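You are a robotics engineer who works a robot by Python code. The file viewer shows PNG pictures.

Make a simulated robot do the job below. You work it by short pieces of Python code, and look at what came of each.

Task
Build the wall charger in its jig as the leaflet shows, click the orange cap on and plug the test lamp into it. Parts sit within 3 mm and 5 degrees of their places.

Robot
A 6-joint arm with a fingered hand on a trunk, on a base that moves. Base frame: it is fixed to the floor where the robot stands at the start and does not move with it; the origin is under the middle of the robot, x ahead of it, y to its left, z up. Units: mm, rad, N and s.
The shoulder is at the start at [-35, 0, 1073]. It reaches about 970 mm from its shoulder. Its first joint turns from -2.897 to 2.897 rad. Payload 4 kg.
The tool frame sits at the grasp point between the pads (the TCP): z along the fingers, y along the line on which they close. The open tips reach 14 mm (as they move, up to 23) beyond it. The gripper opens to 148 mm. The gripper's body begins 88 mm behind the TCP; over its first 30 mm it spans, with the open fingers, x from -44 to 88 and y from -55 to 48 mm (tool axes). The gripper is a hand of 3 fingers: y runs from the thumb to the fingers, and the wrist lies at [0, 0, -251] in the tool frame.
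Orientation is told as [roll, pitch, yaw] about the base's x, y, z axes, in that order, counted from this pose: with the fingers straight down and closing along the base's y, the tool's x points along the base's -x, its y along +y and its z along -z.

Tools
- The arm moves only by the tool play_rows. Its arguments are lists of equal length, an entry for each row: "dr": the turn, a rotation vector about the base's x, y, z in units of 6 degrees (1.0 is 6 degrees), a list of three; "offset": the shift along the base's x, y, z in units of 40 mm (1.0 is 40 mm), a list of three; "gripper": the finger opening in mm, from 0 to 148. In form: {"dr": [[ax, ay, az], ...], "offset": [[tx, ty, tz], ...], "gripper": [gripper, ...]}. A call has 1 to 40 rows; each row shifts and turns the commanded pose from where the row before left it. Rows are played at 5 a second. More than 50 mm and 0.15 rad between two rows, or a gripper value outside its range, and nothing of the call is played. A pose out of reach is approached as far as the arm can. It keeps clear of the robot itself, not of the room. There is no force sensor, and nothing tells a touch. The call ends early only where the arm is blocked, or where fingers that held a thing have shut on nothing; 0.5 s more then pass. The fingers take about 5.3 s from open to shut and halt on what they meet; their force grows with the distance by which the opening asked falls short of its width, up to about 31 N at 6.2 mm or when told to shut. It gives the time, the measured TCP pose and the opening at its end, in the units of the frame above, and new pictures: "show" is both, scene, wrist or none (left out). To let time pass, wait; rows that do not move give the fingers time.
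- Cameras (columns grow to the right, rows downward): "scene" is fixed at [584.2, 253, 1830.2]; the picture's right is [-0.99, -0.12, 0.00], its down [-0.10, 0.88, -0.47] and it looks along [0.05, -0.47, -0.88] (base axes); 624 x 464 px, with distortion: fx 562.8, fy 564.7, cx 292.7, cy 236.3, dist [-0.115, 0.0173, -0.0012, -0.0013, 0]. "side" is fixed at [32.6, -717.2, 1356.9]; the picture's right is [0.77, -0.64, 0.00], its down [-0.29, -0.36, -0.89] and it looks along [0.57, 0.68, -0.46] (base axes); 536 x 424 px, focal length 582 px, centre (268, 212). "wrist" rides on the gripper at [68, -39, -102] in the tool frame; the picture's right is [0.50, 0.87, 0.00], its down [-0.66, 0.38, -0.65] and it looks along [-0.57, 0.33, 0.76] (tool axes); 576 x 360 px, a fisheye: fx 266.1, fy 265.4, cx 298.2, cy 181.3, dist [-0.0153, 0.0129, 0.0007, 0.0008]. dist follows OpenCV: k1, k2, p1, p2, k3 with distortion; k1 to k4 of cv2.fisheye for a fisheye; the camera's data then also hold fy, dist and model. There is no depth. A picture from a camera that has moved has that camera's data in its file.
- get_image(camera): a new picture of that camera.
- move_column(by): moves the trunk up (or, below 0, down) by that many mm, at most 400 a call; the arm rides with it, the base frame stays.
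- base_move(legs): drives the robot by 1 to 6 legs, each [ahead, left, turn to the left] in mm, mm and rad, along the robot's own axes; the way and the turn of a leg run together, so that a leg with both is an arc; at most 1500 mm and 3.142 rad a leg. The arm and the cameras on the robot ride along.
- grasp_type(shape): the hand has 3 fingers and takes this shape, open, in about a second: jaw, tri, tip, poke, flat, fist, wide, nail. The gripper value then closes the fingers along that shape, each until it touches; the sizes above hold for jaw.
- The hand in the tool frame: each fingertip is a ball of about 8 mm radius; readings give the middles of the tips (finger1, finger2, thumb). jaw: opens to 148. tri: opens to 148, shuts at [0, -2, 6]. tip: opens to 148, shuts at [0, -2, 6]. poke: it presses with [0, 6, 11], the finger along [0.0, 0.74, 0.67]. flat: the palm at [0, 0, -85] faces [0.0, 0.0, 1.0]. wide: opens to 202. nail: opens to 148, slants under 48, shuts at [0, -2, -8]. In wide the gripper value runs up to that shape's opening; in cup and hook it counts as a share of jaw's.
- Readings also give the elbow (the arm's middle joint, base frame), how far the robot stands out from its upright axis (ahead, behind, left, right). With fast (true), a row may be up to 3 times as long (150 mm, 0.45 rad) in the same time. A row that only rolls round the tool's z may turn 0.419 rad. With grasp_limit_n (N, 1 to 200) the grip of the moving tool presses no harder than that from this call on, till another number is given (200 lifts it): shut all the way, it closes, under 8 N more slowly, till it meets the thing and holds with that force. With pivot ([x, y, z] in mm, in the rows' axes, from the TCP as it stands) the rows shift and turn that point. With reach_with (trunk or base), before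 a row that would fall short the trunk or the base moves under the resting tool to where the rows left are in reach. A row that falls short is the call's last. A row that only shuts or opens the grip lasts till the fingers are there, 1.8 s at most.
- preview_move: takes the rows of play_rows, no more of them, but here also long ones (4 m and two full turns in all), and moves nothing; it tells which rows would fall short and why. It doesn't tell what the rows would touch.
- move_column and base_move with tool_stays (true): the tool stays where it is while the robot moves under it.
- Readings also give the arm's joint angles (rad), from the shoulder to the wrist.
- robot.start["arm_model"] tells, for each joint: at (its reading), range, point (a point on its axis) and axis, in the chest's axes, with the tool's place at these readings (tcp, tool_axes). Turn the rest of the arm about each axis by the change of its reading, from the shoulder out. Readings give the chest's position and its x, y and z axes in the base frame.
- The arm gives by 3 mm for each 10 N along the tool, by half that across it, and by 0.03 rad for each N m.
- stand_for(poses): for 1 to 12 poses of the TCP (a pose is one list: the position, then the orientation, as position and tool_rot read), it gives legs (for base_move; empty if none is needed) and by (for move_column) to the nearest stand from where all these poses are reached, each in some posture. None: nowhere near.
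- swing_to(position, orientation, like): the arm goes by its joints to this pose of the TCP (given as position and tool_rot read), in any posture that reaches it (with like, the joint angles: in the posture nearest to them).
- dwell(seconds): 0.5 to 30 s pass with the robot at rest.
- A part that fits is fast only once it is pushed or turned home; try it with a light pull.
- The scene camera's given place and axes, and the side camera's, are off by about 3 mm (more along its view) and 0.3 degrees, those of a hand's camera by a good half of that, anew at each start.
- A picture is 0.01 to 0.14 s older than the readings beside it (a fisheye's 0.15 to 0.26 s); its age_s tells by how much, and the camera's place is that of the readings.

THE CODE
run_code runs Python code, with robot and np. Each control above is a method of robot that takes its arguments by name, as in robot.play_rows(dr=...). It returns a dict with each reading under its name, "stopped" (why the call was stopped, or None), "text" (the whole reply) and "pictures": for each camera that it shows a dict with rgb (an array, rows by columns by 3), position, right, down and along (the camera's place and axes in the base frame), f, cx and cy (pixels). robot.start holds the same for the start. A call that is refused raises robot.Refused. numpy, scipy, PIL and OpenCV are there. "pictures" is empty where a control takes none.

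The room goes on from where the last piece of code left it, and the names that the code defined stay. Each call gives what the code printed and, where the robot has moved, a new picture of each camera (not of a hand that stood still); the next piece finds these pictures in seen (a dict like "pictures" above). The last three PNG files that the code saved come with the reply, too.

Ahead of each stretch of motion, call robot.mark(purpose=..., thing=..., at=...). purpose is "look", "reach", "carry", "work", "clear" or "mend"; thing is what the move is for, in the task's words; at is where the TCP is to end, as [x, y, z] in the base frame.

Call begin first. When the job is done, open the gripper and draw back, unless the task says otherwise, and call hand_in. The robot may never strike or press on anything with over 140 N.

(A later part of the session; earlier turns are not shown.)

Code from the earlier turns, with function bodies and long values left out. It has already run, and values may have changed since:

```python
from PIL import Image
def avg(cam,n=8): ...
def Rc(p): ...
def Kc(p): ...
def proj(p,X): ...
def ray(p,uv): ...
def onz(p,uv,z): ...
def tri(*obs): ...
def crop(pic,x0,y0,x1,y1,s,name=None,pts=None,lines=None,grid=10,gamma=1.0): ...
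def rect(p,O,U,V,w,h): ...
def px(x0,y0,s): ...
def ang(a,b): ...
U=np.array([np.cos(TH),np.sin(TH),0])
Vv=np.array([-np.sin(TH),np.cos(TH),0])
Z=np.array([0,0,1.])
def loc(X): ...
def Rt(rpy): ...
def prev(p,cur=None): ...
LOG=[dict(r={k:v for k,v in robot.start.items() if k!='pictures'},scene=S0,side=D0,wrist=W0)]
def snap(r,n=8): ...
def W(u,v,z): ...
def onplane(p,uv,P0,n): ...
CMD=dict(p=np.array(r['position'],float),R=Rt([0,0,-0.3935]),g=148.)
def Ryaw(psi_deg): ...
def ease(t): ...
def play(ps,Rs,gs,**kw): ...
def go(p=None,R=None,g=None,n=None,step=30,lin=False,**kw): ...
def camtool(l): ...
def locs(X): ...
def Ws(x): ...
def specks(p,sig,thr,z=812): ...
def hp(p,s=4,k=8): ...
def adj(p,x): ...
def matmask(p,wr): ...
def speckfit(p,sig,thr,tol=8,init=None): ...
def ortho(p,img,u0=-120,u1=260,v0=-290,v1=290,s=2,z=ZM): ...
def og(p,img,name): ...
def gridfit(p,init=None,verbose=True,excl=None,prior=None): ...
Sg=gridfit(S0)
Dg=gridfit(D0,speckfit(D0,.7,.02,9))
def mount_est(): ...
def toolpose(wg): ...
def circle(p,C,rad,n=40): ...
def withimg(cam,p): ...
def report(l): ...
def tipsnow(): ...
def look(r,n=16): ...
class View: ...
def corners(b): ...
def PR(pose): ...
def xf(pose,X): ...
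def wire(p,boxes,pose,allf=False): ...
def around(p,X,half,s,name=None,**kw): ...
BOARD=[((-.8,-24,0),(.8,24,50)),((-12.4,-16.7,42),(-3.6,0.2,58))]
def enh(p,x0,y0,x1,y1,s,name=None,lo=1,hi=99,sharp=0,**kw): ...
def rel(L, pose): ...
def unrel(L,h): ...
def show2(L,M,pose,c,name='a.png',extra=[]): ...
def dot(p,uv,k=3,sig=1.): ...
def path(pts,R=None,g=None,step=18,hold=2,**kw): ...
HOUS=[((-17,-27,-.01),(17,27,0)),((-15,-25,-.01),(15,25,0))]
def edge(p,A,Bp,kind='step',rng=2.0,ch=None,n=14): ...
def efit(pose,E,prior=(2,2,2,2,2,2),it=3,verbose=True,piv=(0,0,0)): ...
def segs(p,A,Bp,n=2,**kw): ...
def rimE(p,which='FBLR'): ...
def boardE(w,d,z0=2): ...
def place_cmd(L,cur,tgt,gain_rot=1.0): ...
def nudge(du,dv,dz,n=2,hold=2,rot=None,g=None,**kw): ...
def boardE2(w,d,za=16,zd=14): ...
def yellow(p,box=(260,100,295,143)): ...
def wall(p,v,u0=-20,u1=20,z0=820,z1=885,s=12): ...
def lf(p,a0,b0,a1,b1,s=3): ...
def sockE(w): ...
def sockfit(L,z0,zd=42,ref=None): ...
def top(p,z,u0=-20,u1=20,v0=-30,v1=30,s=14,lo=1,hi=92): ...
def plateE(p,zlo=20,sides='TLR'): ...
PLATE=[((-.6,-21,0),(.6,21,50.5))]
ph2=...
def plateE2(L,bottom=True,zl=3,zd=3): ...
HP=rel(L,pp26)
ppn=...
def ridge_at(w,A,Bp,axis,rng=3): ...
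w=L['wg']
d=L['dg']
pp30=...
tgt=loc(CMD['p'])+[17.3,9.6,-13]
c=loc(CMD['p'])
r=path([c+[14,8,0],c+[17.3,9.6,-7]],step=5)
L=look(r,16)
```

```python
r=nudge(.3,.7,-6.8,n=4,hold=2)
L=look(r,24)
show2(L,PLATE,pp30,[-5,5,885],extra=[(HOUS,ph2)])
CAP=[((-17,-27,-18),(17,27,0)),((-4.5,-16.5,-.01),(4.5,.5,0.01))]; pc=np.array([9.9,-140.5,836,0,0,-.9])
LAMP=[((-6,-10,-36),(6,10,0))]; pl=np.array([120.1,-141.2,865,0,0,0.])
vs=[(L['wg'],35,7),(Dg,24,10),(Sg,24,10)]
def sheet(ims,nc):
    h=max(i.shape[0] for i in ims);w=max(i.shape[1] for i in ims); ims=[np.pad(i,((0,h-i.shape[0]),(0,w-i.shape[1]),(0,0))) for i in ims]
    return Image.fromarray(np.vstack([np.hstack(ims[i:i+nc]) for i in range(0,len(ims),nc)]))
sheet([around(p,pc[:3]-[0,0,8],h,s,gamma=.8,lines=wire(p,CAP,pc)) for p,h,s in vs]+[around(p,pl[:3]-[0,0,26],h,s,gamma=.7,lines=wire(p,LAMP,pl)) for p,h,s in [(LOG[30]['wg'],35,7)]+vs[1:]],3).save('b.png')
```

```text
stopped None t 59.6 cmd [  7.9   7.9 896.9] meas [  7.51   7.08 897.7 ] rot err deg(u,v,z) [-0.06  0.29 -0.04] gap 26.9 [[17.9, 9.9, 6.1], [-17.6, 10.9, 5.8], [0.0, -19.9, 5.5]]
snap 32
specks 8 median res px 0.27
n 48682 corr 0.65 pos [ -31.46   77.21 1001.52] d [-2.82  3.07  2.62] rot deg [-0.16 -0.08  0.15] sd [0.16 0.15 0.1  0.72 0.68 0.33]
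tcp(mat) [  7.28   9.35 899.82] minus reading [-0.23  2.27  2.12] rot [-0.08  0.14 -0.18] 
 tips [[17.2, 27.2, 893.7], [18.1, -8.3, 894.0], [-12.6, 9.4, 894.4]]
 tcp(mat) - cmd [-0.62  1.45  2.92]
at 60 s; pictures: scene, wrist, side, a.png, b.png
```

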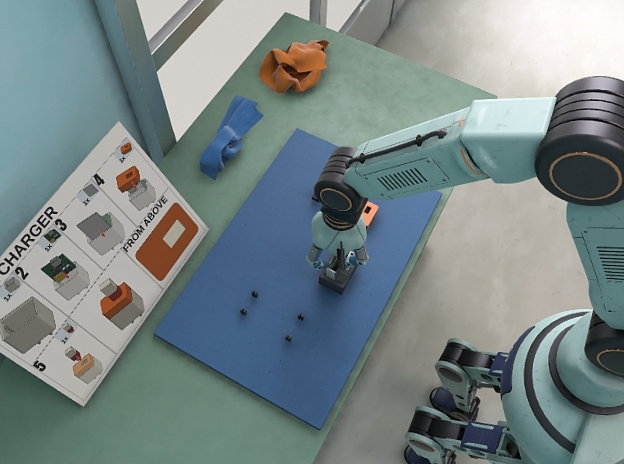

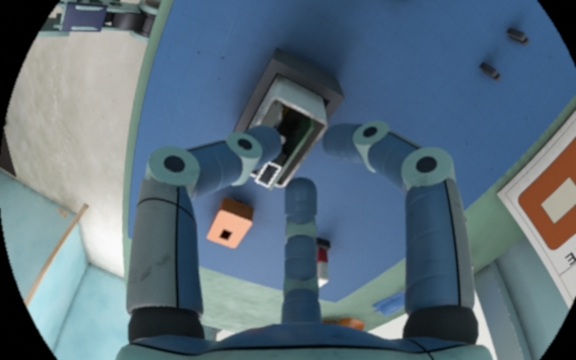

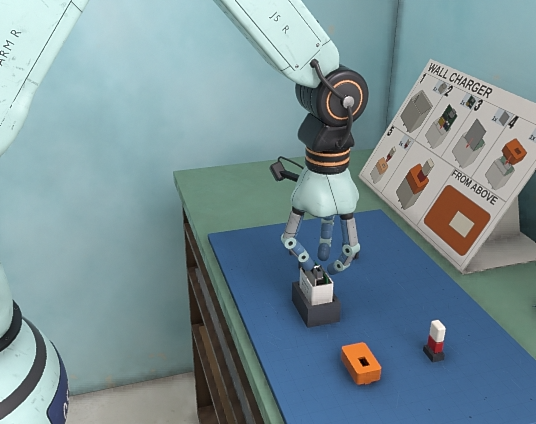

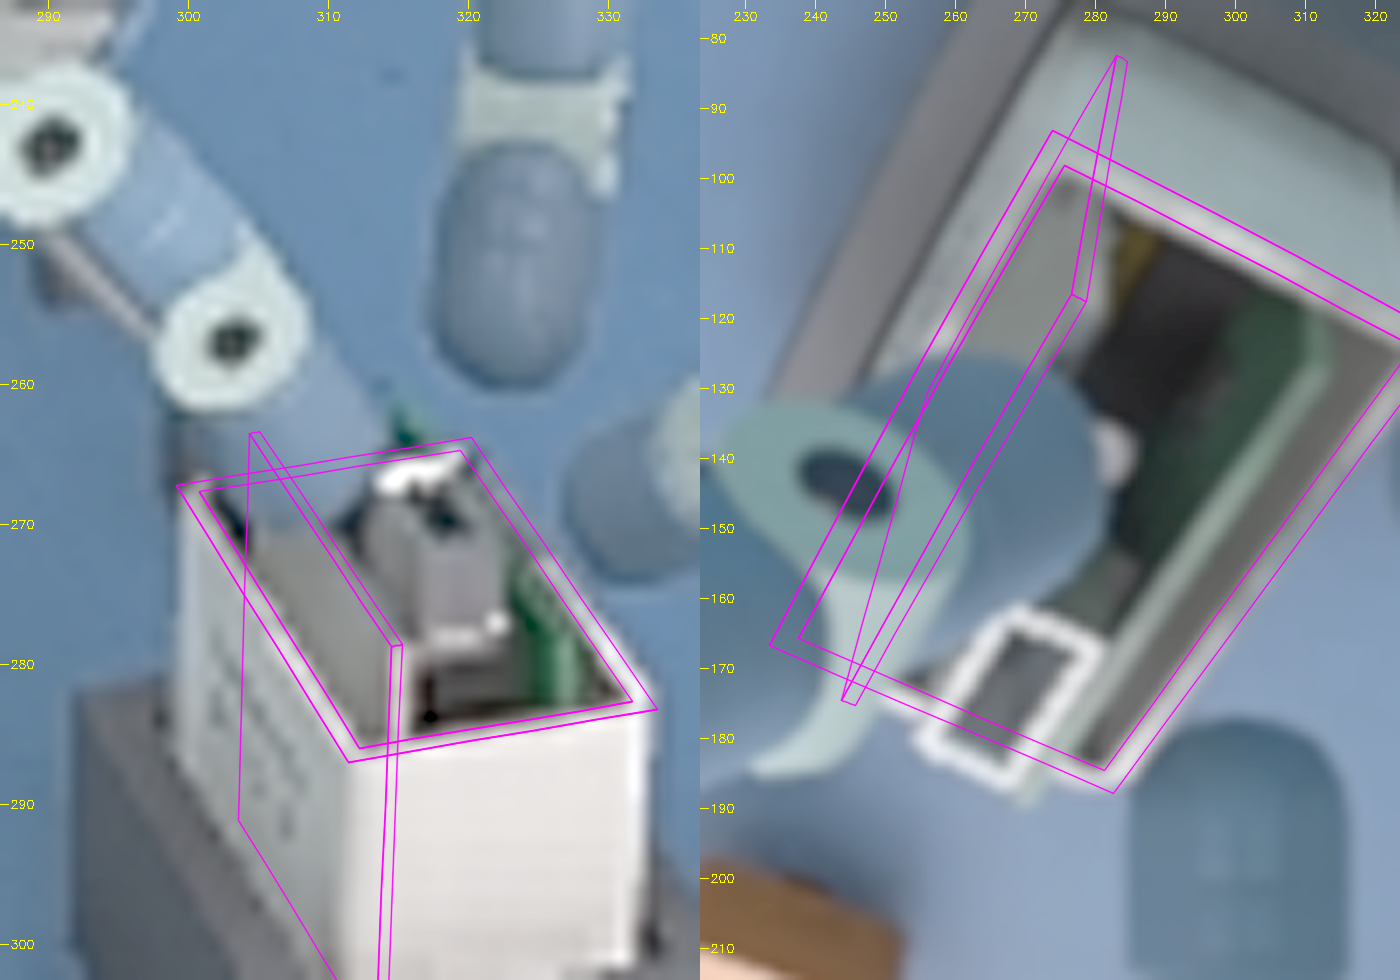

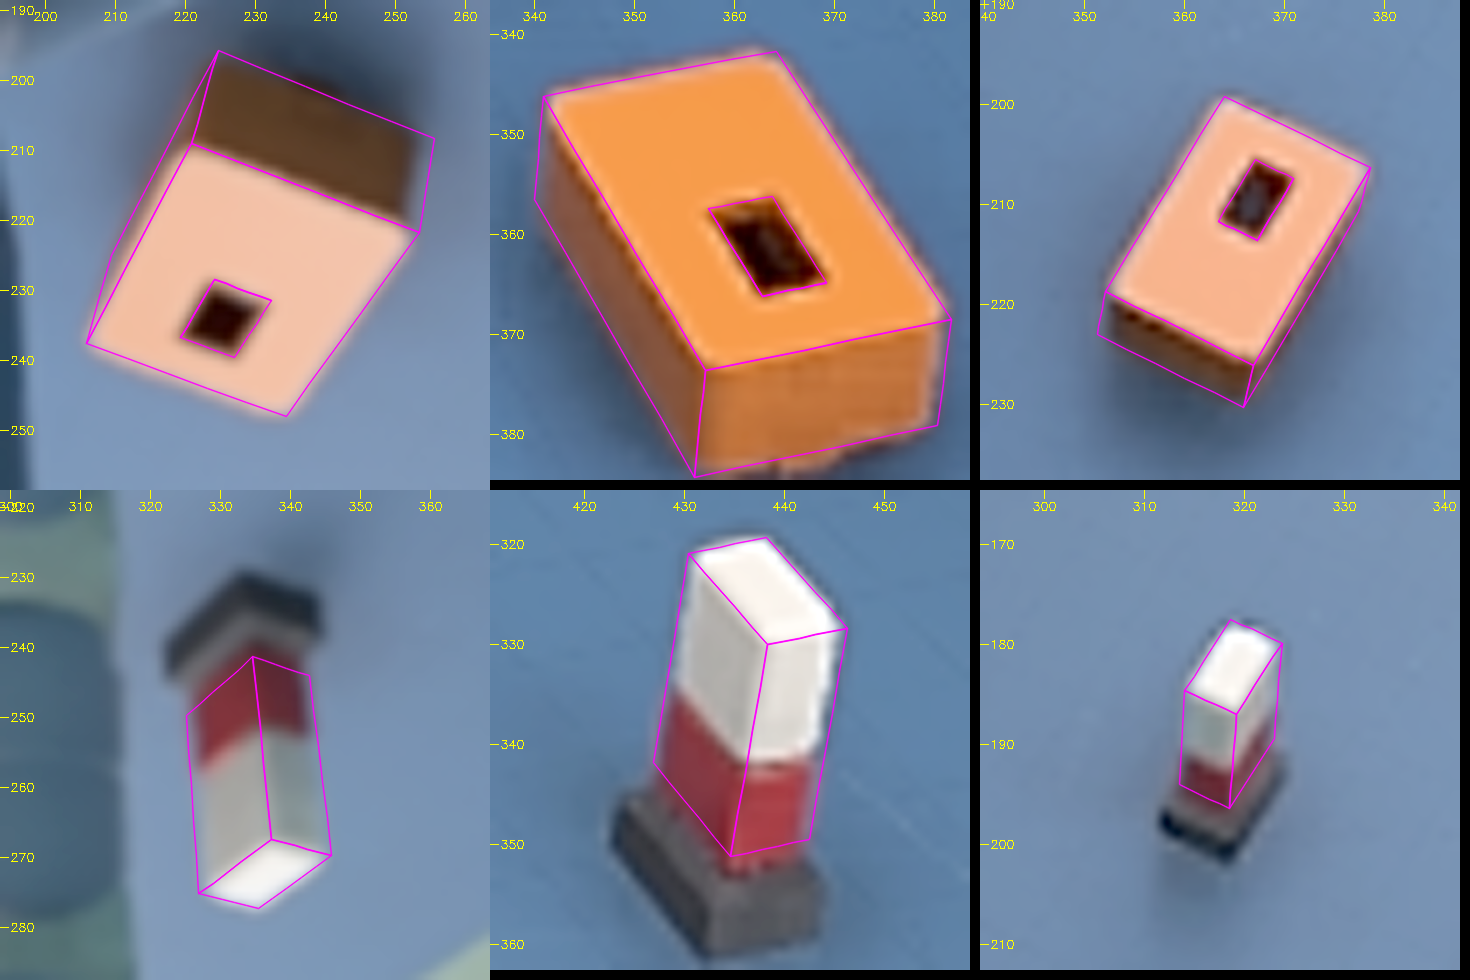

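```python
r=nudge(.8,0,-3,n=2,hold=2)
L=look(r,16)
show2(L,PLATE,pp30,[-5,5,885],'c.png',extra=[(HOUS,ph2)])
def capE(p,which='FBLR',win=True,rng=2):
    d={'F':((-17,-21,0),(-17,21,0)),'B':((17,-21,0),(17,21,0)),'L':((-11,27,0),(11,27,0)),'R':((-11,-27,0),(11,-27,0))}
    E=sum([segs(p,*d[k],rng=rng) for k in which],[])
    if win: E+=segs(p,(-4.5,-15,0),(-4.5,-1,0),1,rng=rng)+segs(p,(4.5,-15,0),(4.5,-1,0),1,rng=rng)+segs(p,(-3,.5,0),(3,.5,0),1,rng=rng)+segs(p,(-3,-16.5,0),(3,-16.5,0),1,rng=rng)
    return E
pc=efit(pc,capE(Sg)+capE(Dg)+capE(L['wg']),prior=(2,2,2,.2,.2,2))
```

```text
stopped None t 60.5 cmd [  8.7   7.9 893.9] meas [  7.75   7.29 897.2 ] rot err deg(u,v,z) [ 0.12  0.4  -0.04] gap 27.6 [[17.9, 9.9, 6.1], [-17.6, 10.9, 5.8], [0.0, -19.9, 5.5]]
snap 33
specks 8 median res px 0.25
n 48960 corr 0.66 pos [ -30.14   77.47 1001.12] d [-1.36  3.5   0.52] rot deg [-0.1  -0.08  0.27] sd [0.16 0.14 0.1  0.71 0.68 0.33]
tcp(mat) [  8.19   9.63 899.24] minus reading [0.44 2.34 2.04] rot [-0.08  0.39 -0.14] 
 tips [[18.1, 27.5, 893.1], [19.0, -8.0, 893.4], [-11.7, 9.7, 893.9]]
 tcp(mat) - cmd [-0.51  1.73  5.34]
pose [   9.61 -140.58  836.24   -0.07   -0.16   -0.42] sd [0.13 0.14 0.15 0.19 0.28 0.68] n 36 / 36
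 res [0.6, 0.5, -1.1, -1.2, 1.2, 1.7, -1.0, -0.5, 0.6, -1.6, 0.1, 0.1, 0.6, 1.1, -1.6, -1.7, 1.1, 0.5, -1.7, -1.7, 1.2, -1.6, -0.0, -0.0, 1.2, 2.3, -1.6, -0.9, 1.3, 2.1, -1.9, -1.5, 0.4, 0.4, -3.1, 1.3]
at 61 s; pictures: scene, wrist, side, c.png
```

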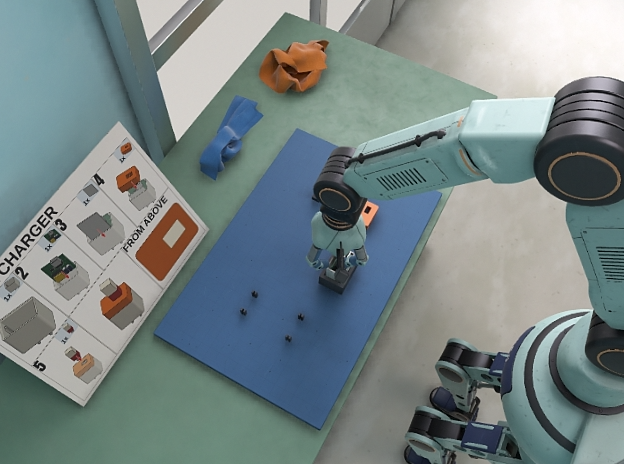

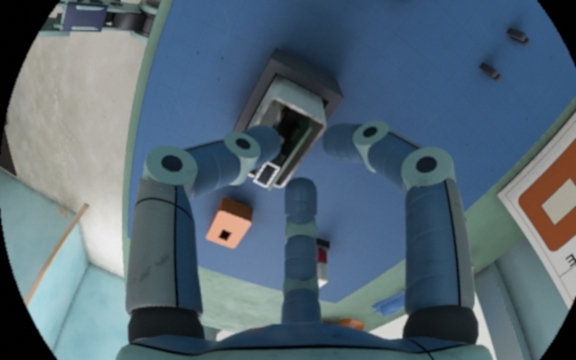

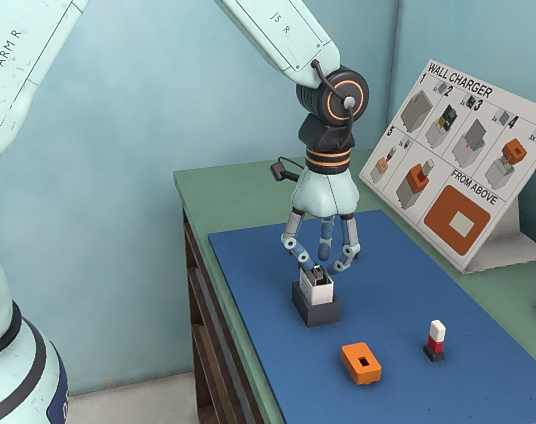

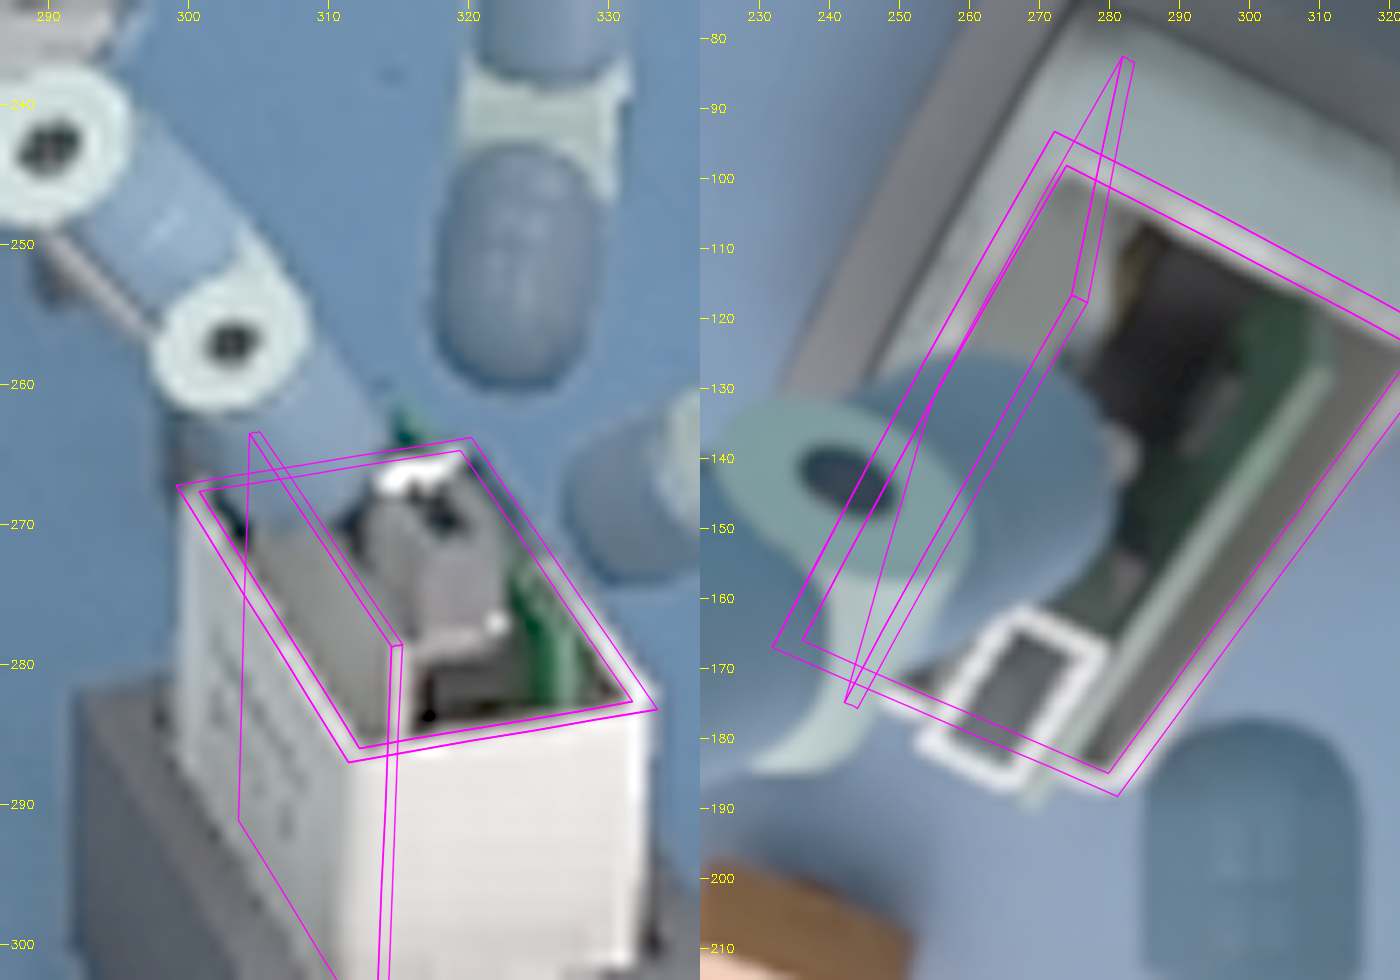

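```python
RC=Ryaw(-120.6)
robot.mark(purpose='clear',thing='grey plate',at=W(8.5,4,916).tolist())
r=path([(8.5,7.8,906),(8.5,4,916)],R=Ryaw(-94),g=40,step=6,hold=0)
L=look(r,24); La=L
ph3=efit(ph2,rimE(L['wg'],'L')+segs(L['wg'],(-16,8,0),(-16,21,0),1,kind='ridge')+segs(L['wg'],(16,-21,0),(16,21,0),2,kind='ridge')+rimE(L['dg'],'F'),prior=(2,2,.1,.1,.1,1))
pb34=sockfit(L,np.array([7.3,.4,834.5,0,-1,0])); print('socket',xf(pb34,[-8,-8.3,58]))
show2(L,BOARD,pb34,[0,0,882],'b.png',extra=[(HOUS,ph3)])
robot.mark(purpose='reach',thing='orange cap',at=W(8.8,-148.7,835).tolist())
r=path([(8.6,-40,922),(8.8,-120,895),(8.8,-148.7,860),(8.8,-148.7,835)],R=RC,g=56,step=17)
L=look(r,24)
pc1=efit(pc,capE(Sg)+capE(Dg)+capE(L['wg'],'LR'),prior=(2,2,2,.2,.2,2))
ims=[around(p,pc[:3]-[0,0,5],h,s,gamma=.7,lines=wire(p,CAP,pc1)+[circle(p,c,8) for c in L['tips']]) for p,h,s in [(L['dg'],(42,42),8),(L['wg'],(84,84),4)]]
sheet(ims,2).save('a.png')
```

```text
stopped None t 61.6 cmd [  8.5   4.  916. ] meas [  9.24   2.93 916.1 ] rot err deg(u,v,z) [ 0.11 -0.01  0.23] gap 39.9 [[24.7, 14.4, 6.3], [-24.6, 14.0, 5.8], [-1.0, -28.0, 5.6]]
snap 34
specks 7 median res px 0.21
n 45668 corr 0.64 pos [ -26.47   76.95 1015.91] d [-2.21  3.7   0.01] rot deg [-0.02 -0.09  0.48] sd [0.2  0.17 0.13 0.79 0.79 0.36]
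tcp(mat) [  9.25   7.37 914.27] minus reading [ 0.01  4.44 -1.83] rot [ 0.07 -0.21 -3.22] 
 tips [[25.0, 31.2, 908.1], [21.9, -18.0, 908.5], [-18.7, 7.9, 908.6]]
 tcp(mat) - cmd [ 0.75  3.37 -1.73]
pose [ -0.72  -0.09 876.21  -0.07  -0.05   0.  ] sd [0.14 0.13 0.1  0.1  0.1  0.52] n 7 / 7
 res [0.5, -0.5, 0.9, -0.8, -1.1, 0.8, 0.6]
pose [  7.37   0.26 834.64   0.4   -0.96  -0.07] sd [0.54 0.68 0.26 0.67 0.58 0.45] n 7 / 7
 res [1.4, 0.4, -1.8, -0.4, -0.1, 0.1, 0.1]
socket [[ -1.6   -8.44 892.44]]
stopped None t 64.5 cmd [   8.8 -148.7  835. ] meas [   7.96 -148.82  834.4 ] rot err deg(u,v,z) [-0.04  0.16 -0.27] gap 55.0 [[31.2, 17.9, 5.5], [-30.2, 17.9, 6.4], [-0.7, -35.4, 6.0]]
snap 35
specks 5 median res px 0.14
n 60244 corr 0.65 pos [  9.31 -68.27 938.75] d [-0.7   2.46  3.05] rot deg [-0.05 -0.07  0.64] sd [0.09 0.09 0.05 0.66 0.54 0.26]
tcp(mat) [   9.11 -146.43  837.06] minus reading [1.15 2.39 2.66] rot [ -0.04   0.13 -30.08] 
 tips [[40.2, -128.4, 831.5], [9.4, -181.5, 830.7], [-21.9, -129.3, 831.1]]
 tcp(mat) - cmd [0.31 2.27 2.06]
pose [   9.68 -140.61  836.29   -0.16   -0.25   -0.12] sd [0.16 0.09 0.12 0.18 0.23 0.68] n 32 / 32
 res [0.6, 0.6, -0.5, -1.0, 1.6, 1.7, -0.6, 0.0, 1.2, -1.1, -0.0, -0.0, 1.2, 1.3, -1.0, -1.5, 1.1, 0.5, -1.7, -1.7, 1.2, -1.0, -0.0, -0.6, 0.7, 1.2, -1.6, -1.2, 2.5, -3.1, -1.6, 0.8]
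at 65 s; pictures: scene, wrist, side, b.png, a.png
```

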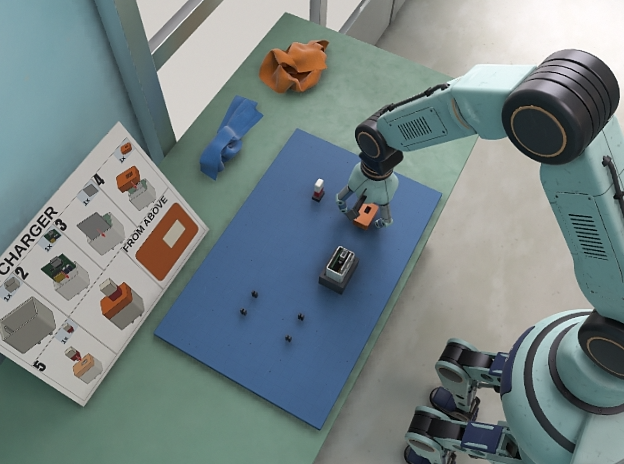

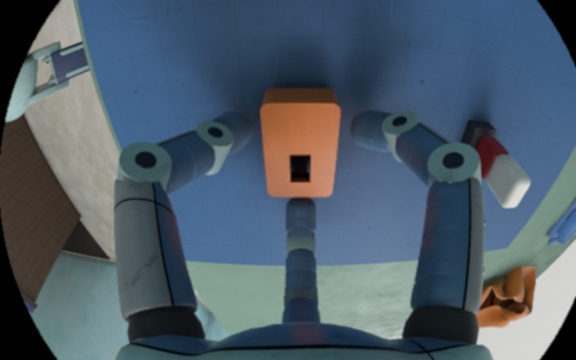

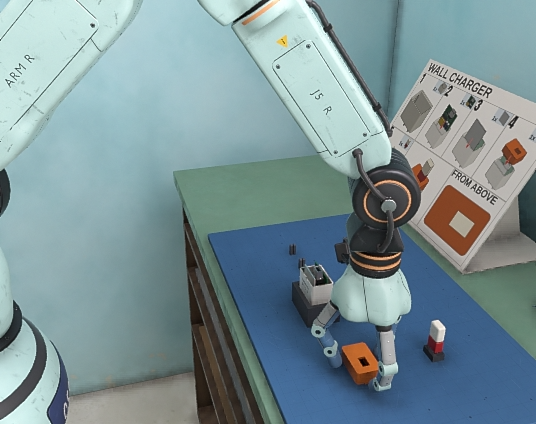

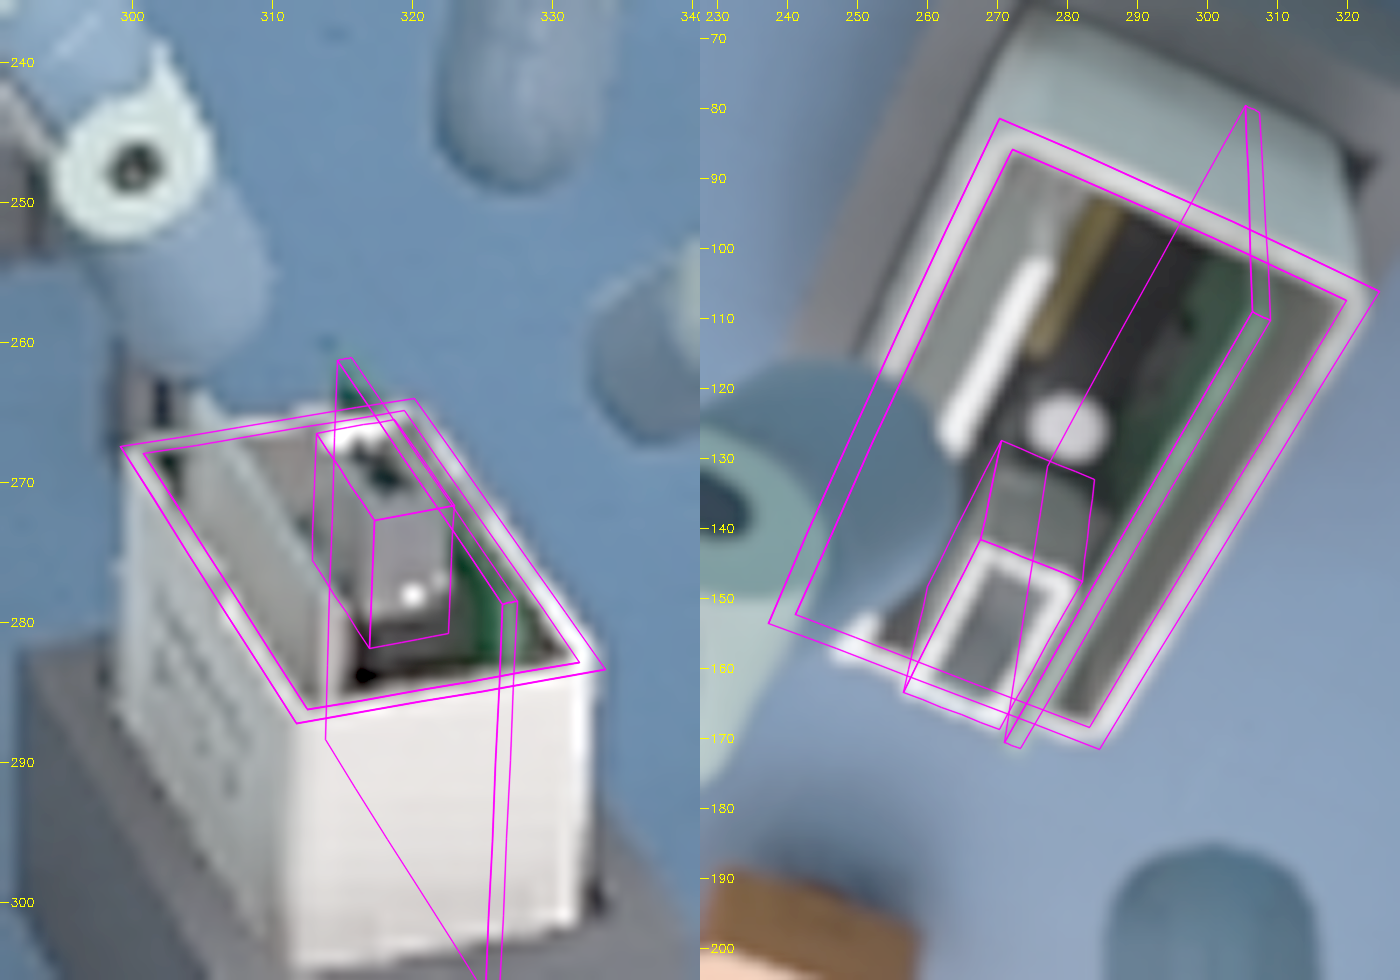

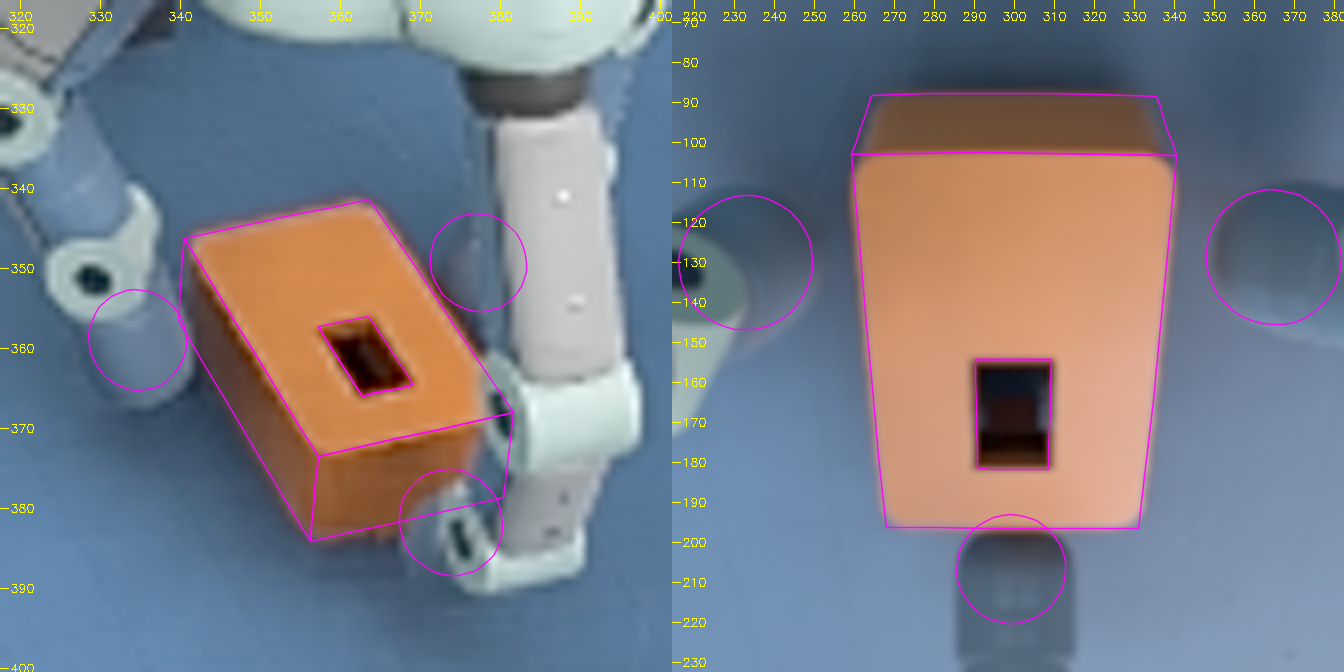

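```python
p0=CMD['p'].copy();p1=p0-.3*Vv-1.7*Z-.1*U
gs=[52,48,44,40,36,30,24,24]
r=play([p0+(p1-p0)*min(1,(i+1)/2) for i in range(len(gs))],[RC]*len(gs),gs,grasp_limit_n=15)
L=look(r,24)
def capE2(L,rng=3,side=True):
    w,d=L['wg'],L['dg']
    E=capE(w,'L',True,rng)+segs(w,(-12,-27,0),(12,-27,0),2,rng=rng)+segs(w,(-17,-21,0),(-17,3,0),2,rng=rng)+segs(w,(17,-21,0),(17,3,0),2,rng=rng)+segs(w,(-11,27,-18),(11,27,-18),2,rng=rng,ch=(1,0,-1))
    if side: E+=segs(d,(-17,-21,-18),(-17,0,-18),2,rng=rng*.6,ch=(1,0,-1))+segs(d,(-17,-21,0),(-17,3,0),2,rng=rng*.6)+segs(d,(-12,-27,0),(-3,-27,0),1,rng=rng*.6)+segs(d,(-12,27,0),(8,27,0),2,rng=rng*.6,ch=(1,0,-1))
    return E
def showcap(L,q,name='a.png',extra=[],dz=-8):
    ims=[around(p,q[:3]+[0,0,dz],h,s,gamma=.7,lines=wire(p,CAP,q)+sum([wire(p,m,x) for m,x in extra],[])) for p,h,s in [(L['dg'],(30,36),12),(L['wg'],(55,72),6)]]
    sheet(ims,2).save(name)
pc2=efit(pc1,capE2(L,4),prior=(2,2,3,3,3,3),it=4); showcap(L,pc2)
```

```text
stopped None t 66.6 cmd [   8.7 -149.   833.3] meas [   9.75 -149.48  832.2 ] rot err deg(u,v,z) [-0.04  0.16 -0.27] gap 40.7 [[20.6, 12.6, 3.7], [-19.5, 12.4, 3.9], [0.1, -26.4, 5.3]]
snap 36
specks 5 median res px 0.23
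n 61876 corr 0.67 pos [ 11.18 -68.71 936.32] d [-1.2   2.77  2.32] rot deg [-0.02  0.12  0.24] sd [0.08 0.08 0.05 0.61 0.51 0.24]
tcp(mat) [  10.37 -146.87  834.63] minus reading [0.62 2.62 2.43] rot [ -0.05   0.14 -30.51] 
 tips [[31.7, -135.5, 830.9], [11.1, -170.0, 830.7], [-12.3, -133.4, 829.4]]
 tcp(mat) - cmd [1.67 2.13 1.33]
pose [  10.81 -139.37  837.38   -1.87   -0.61   -0.41] sd [0.12 0.09 0.15 0.26 0.85 0.56] n 21 / 21
 res [0.2, 0.4, 1.2, -4.7, -2.8, 1.4, -1.5, -0.9, 0.7, 0.5, -2.3, -3.4, 0.6, 0.8, 1.3, 0.8, 1.2, 0.2, -3.7, 0.3, -0.3]
at 67 s; pictures: scene, wrist, side, a.png
```

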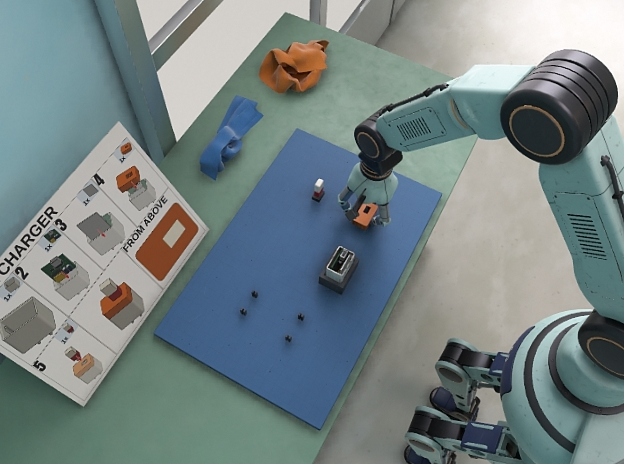

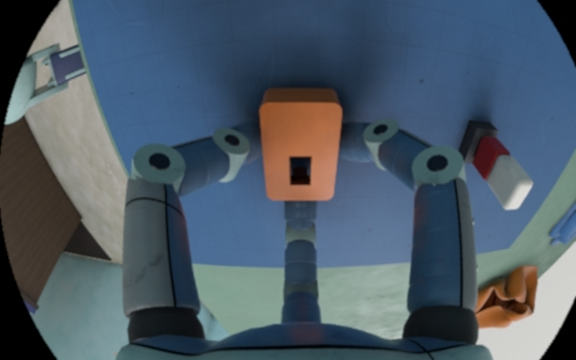

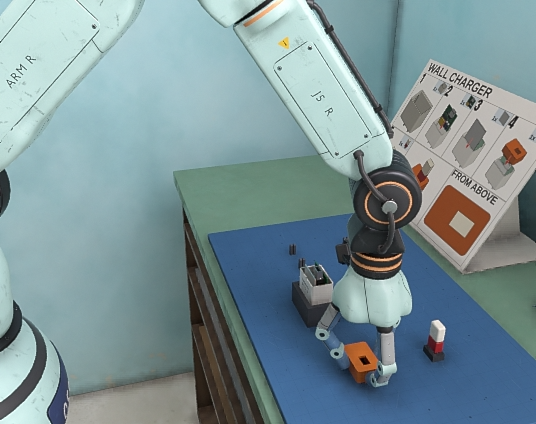

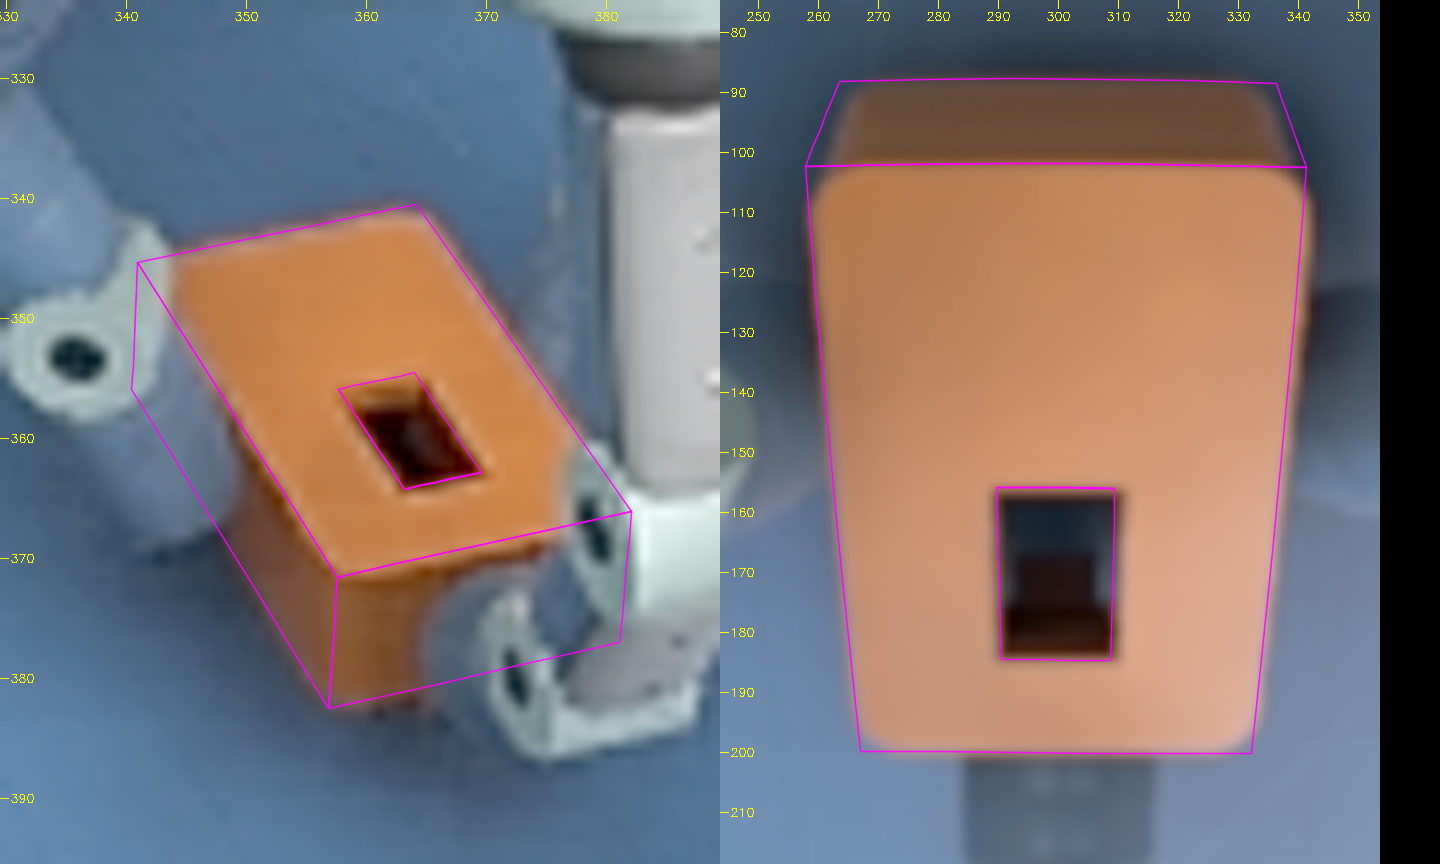

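```python
CAP=[((-17,-27,-18),(17,27,0)),((-4.5,-16.3,-.01),(4.5,0.1,0.01))]
def capE(p,which='FBLR',win=True,rng=2):
    d={'F':((-17.15,-21,0),(-17.15,21,0)),'B':((17.15,-21,0),(17.15,21,0)),'L':((-11,27.1,0),(11,27.1,0)),'R':((-11,-27.15,0),(11,-27.15,0))}
    E=sum([segs(p,*d[k],rng=rng) for k in which],[])
    if win: E+=segs(p,(-4.4,-15,0),(-4.4,-1,0),1,rng=rng)+segs(p,(4.4,-15,0),(4.4,-1,0),1,rng=rng)+segs(p,(-3,.1,0),(3,.1,0),1,rng=rng)+segs(p,(-3,-16.3,0),(3,-16.3,0),1,rng=rng)
    return E
HC=rel(L,pc2)
p,R=place_cmd(L,pc2*[1,1,1,1,.5,1],np.array([-.9,-.1,916,0,0,0]))
c=loc(CMD['p']);t=loc(p)+[1.2,0,0]; print(t)
robot.mark(purpose='carry',thing='orange cap',at=W(*(t-[0,0,22])).tolist())
r=path([c+[0,0,22],(5,-100,900),(1,-45,924),(t[0],t[1],t[2]+8),t],R=R,step=15)
L=look(r,24); pcn=unrel(L,HC); print(pcn)
pc3=efit(pcn,capE2(L,3),prior=(2,2,3,3,3,3),it=4); showcap(L,pc3,extra=[(HOUS,ph3)],dz=-22)
```

```text
[ -1.77  -9.64 911.68]
stopped None t 69.7 cmd [ -1.77  -9.64 911.68] meas [ -2.9  -10.58 910.5 ] rot err deg(u,v,z) [ 0.28 -0.04 -0.2 ] gap 40.3 [[22.1, 11.9, 4.9], [-19.5, 12.4, 3.9], [0.1, -26.4, 5.3]]
snap 37
specks 11 median res px 0.30
n 46013 corr 0.62 pos [  -2.34   66.11 1016.72] d [-0.22  3.36  2.42] rot deg [-0.05  0.07  0.27] sd [0.22 0.19 0.13 0.89 0.83 0.36]
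tcp(mat) [ -2.69  -8.38 912.32] minus reading [0.21 2.2  1.82] rot [  1.92   0.78 -30.03] 
 tips [[18.6, 5.0, 907.8], [-1.7, -31.3, 907.6], [-25.5, 5.1, 907.6]]
 tcp(mat) - cmd [-0.93  1.26  0.64]
[ -2.31  -0.99 915.33   0.17  -0.52   0.06]
pose [ -2.52  -0.83 915.04   1.44  -1.77   0.93] sd [0.14 0.1  0.15 0.27 0.88 0.63] n 21 / 21
 res [-0.6, -0.5, 2.5, -6.4, 3.1, -0.0, -2.1, -1.1, 1.1, 0.5, -2.2, -3.5, 1.1, 3.6, 0.2, 0.7, 1.0, 0.4, -2.1, 0.1, -0.6]
at 70 s; pictures: scene, wrist, side, a.png
```

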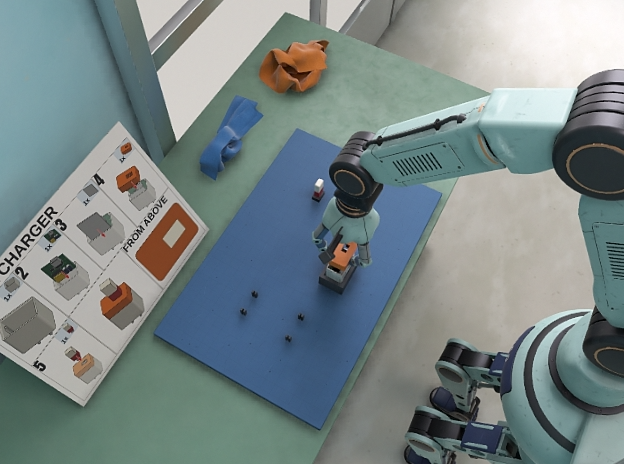

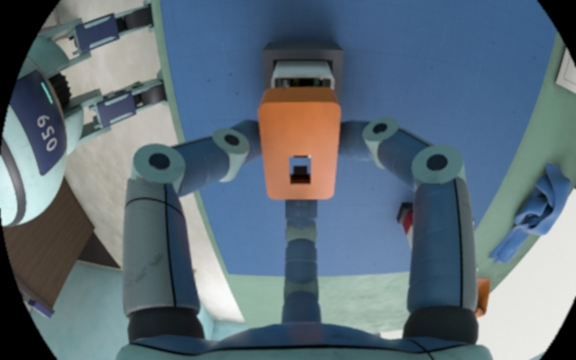

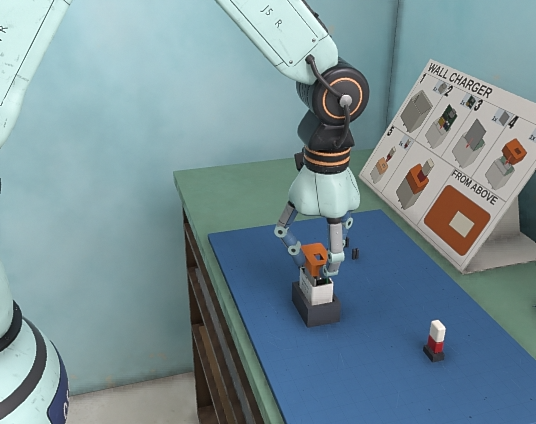

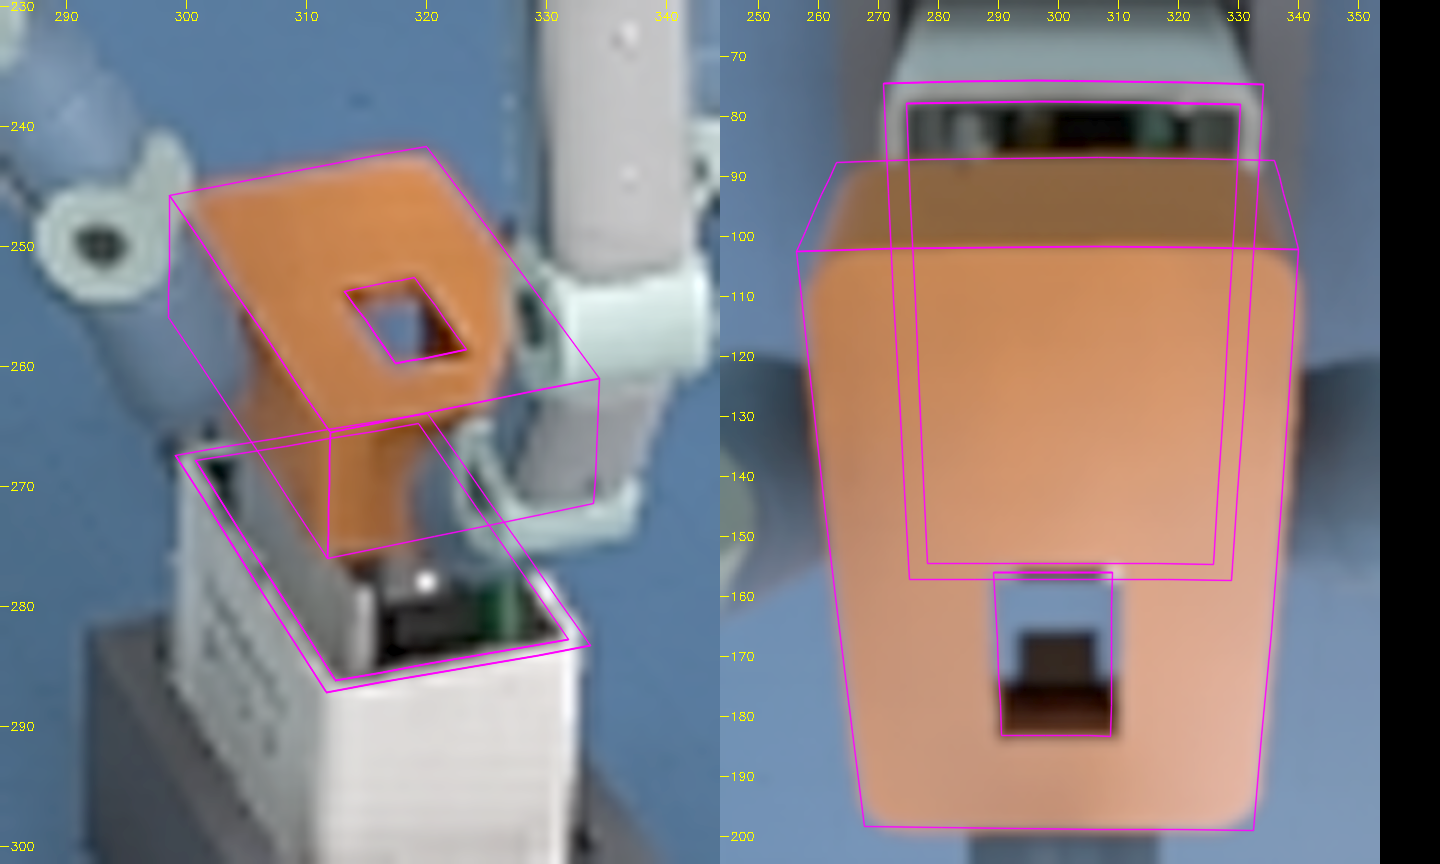

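```python
def calib(E,pose):
    out=[]
    for p,A,Bp,kw,ax in E:
        A=np.array(A,float);Bp=np.array(Bp,float); e=np.eye(3)[ax]
        for it in range(2):
            m=edge(p,xf(pose,A)[0],xf(pose,Bp)[0],**kw)
            f=lambda s:(proj(p,Ws(xf(pose,np.linspace(A+s*e,Bp+s*e,14)))).mean(0)-m[0])@m[1]
            s=-f(0)/(f(1)-f(0)); A=A+s*e;Bp=Bp+s*e
        out.append((A,Bp,kw,ax))
    return out
def T(E,ax): return [e+(ax,) for e in E]
def capW(w):
    k=dict(rng=3,ch=(1,0,0))
    return T(segs(w,(-17,-21,0),(-17,21,0),3,**k)+segs(w,(17,-21,0),(17,21,0),3,**k)+segs(w,(-4.5,-14,0),(-4.5,-2,0),1,**k)+segs(w,(4.5,-14,0),(4.5,-2,0),1,**k),0)+T(segs(w,(-11,27,0),(11,27,0),2,**k)+segs(w,(-11,-27,0),(11,-27,0),2,**k)+segs(w,(-3,0,0),(3,0,0),1,**k)+segs(w,(-3,-16.3,0),(3,-16.3,0),1,**k),1)+T(segs(w,(-12,27,-18),(-6,27,-18),1,rng=3,ch=(1,0,-1))+segs(w,(6,27,-18),(12,27,-18),1,rng=3,ch=(1,0,-1)),2)
def capD(d):
    k=dict(rng=1.6,ch=(1,0,0))
    return T(segs(d,(-17,-21,0),(-17,1,0),2,**k)+segs(d,(-4.5,-14,0),(-4.5,-2,0),1,**k)+segs(d,(17,12,0),(17,22,0),1,**k),0)+T(segs(d,(-12,27,0),(10,27,0),2,**k)+segs(d,(-12,-27,0),(-1,-27,0),1,**k)+segs(d,(-3,-16.3,0),(3,-16.3,0),1,**k),1)+T(segs(d,(-17,-21,-18),(-17,-3,-18),1,rng=1.6,ch=(1,0,-1)),2)
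pref=np.array([9.7,-140.6,836.2,0,0,-.1])
CW=calib(capW(LOG[35]['wg']),pref); CD=calib(capD(LOG[35]['dg']),pref)
print([round(a[ax],2) for a,b,k,ax in CW]);print([round(a[ax],2) for a,b,k,ax in CD])
def capfit(L,q,prior=(2,2,3,3,3,3),skip=()):
    E=[(L['wg'],a,b,k) for a,b,k,ax in CW]+[(L['dg'],a,b,k) for a,b,k,ax in CD]
    return efit(q,[e for i,e in enumerate(E) if i not in skip],prior=prior,it=4)
_=capfit(LOG[36],pc2); pc3=capfit(L,pc3)
w=L['wg']
ph4=efit(ph3,rimE(w,'L')+segs(w,(-16,20.5,0),(-16,23,0),1,kind='ridge')+segs(w,(16,20.5,0),(16,23,0),1,kind='ridge')+rimE(L['dg'],'F'),prior=(2,2,.1,.1,.1,.5))
showcap(L,pc3,extra=[(HOUS,ph4)],dz=-22)
```

```text
[np.float64(-17.31), np.float64(-17.29), np.float64(-17.32), np.float64(17.26), np.float64(17.24), np.float64(17.27), np.float64(-4.79), np.float64(4.89), np.float64(27.09), np.float64(27.09), np.float64(-27.45), np.float64(-27.45), np.float64(0.17), np.float64(-16.5), np.float64(-18.28), np.float64(-18.28)]
[np.float64(-17.29), np.float64(-17.44), np.float64(-4.8), np.float64(17.47), np.float64(27.38), np.float64(27.19), np.float64(-27.51), np.float64(-16.47), np.float64(-18.58)]
pose [  11.06 -139.54  837.11   -1.49    0.1    -0.78] sd [0.05 0.07 0.1  0.21 0.65 0.22] n 25 / 25
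 res [0.0, 0.1, 0.1, -0.0, -0.4, -0.7, 0.4, 0.0, 0.3, 0.6, -0.4, -0.0, -0.7, 0.5, -0.6, 0.2, 0.6, -0.5, 0.6, 0.5, 0.1, 0.7, -0.4, -0.4, -0.1]
pose [ -2.31  -0.88 914.85   1.67  -0.84   0.78] sd [0.06 0.08 0.11 0.21 0.76 0.24] n 25 / 25
 res [0.1, 0.0, -0.0, 0.1, -0.3, -0.8, 1.2, -0.8, -0.2, -0.1, -0.6, -0.5, 1.8, 0.2, -1.1, 1.4, 1.1, -0.0, 1.1, 1.2, 0.4, 0.3, -0.0, -0.7, -1.0]
pose [ -0.95  -0.3  876.19  -0.07  -0.06  -0.41] sd [0.19 0.12 0.1  0.1  0.1  0.48] n 6 / 6
 res [-0.3, 0.3, -0.1, -0.9, 0.7, 5.0]
at 70 s; pictures: a.png
```

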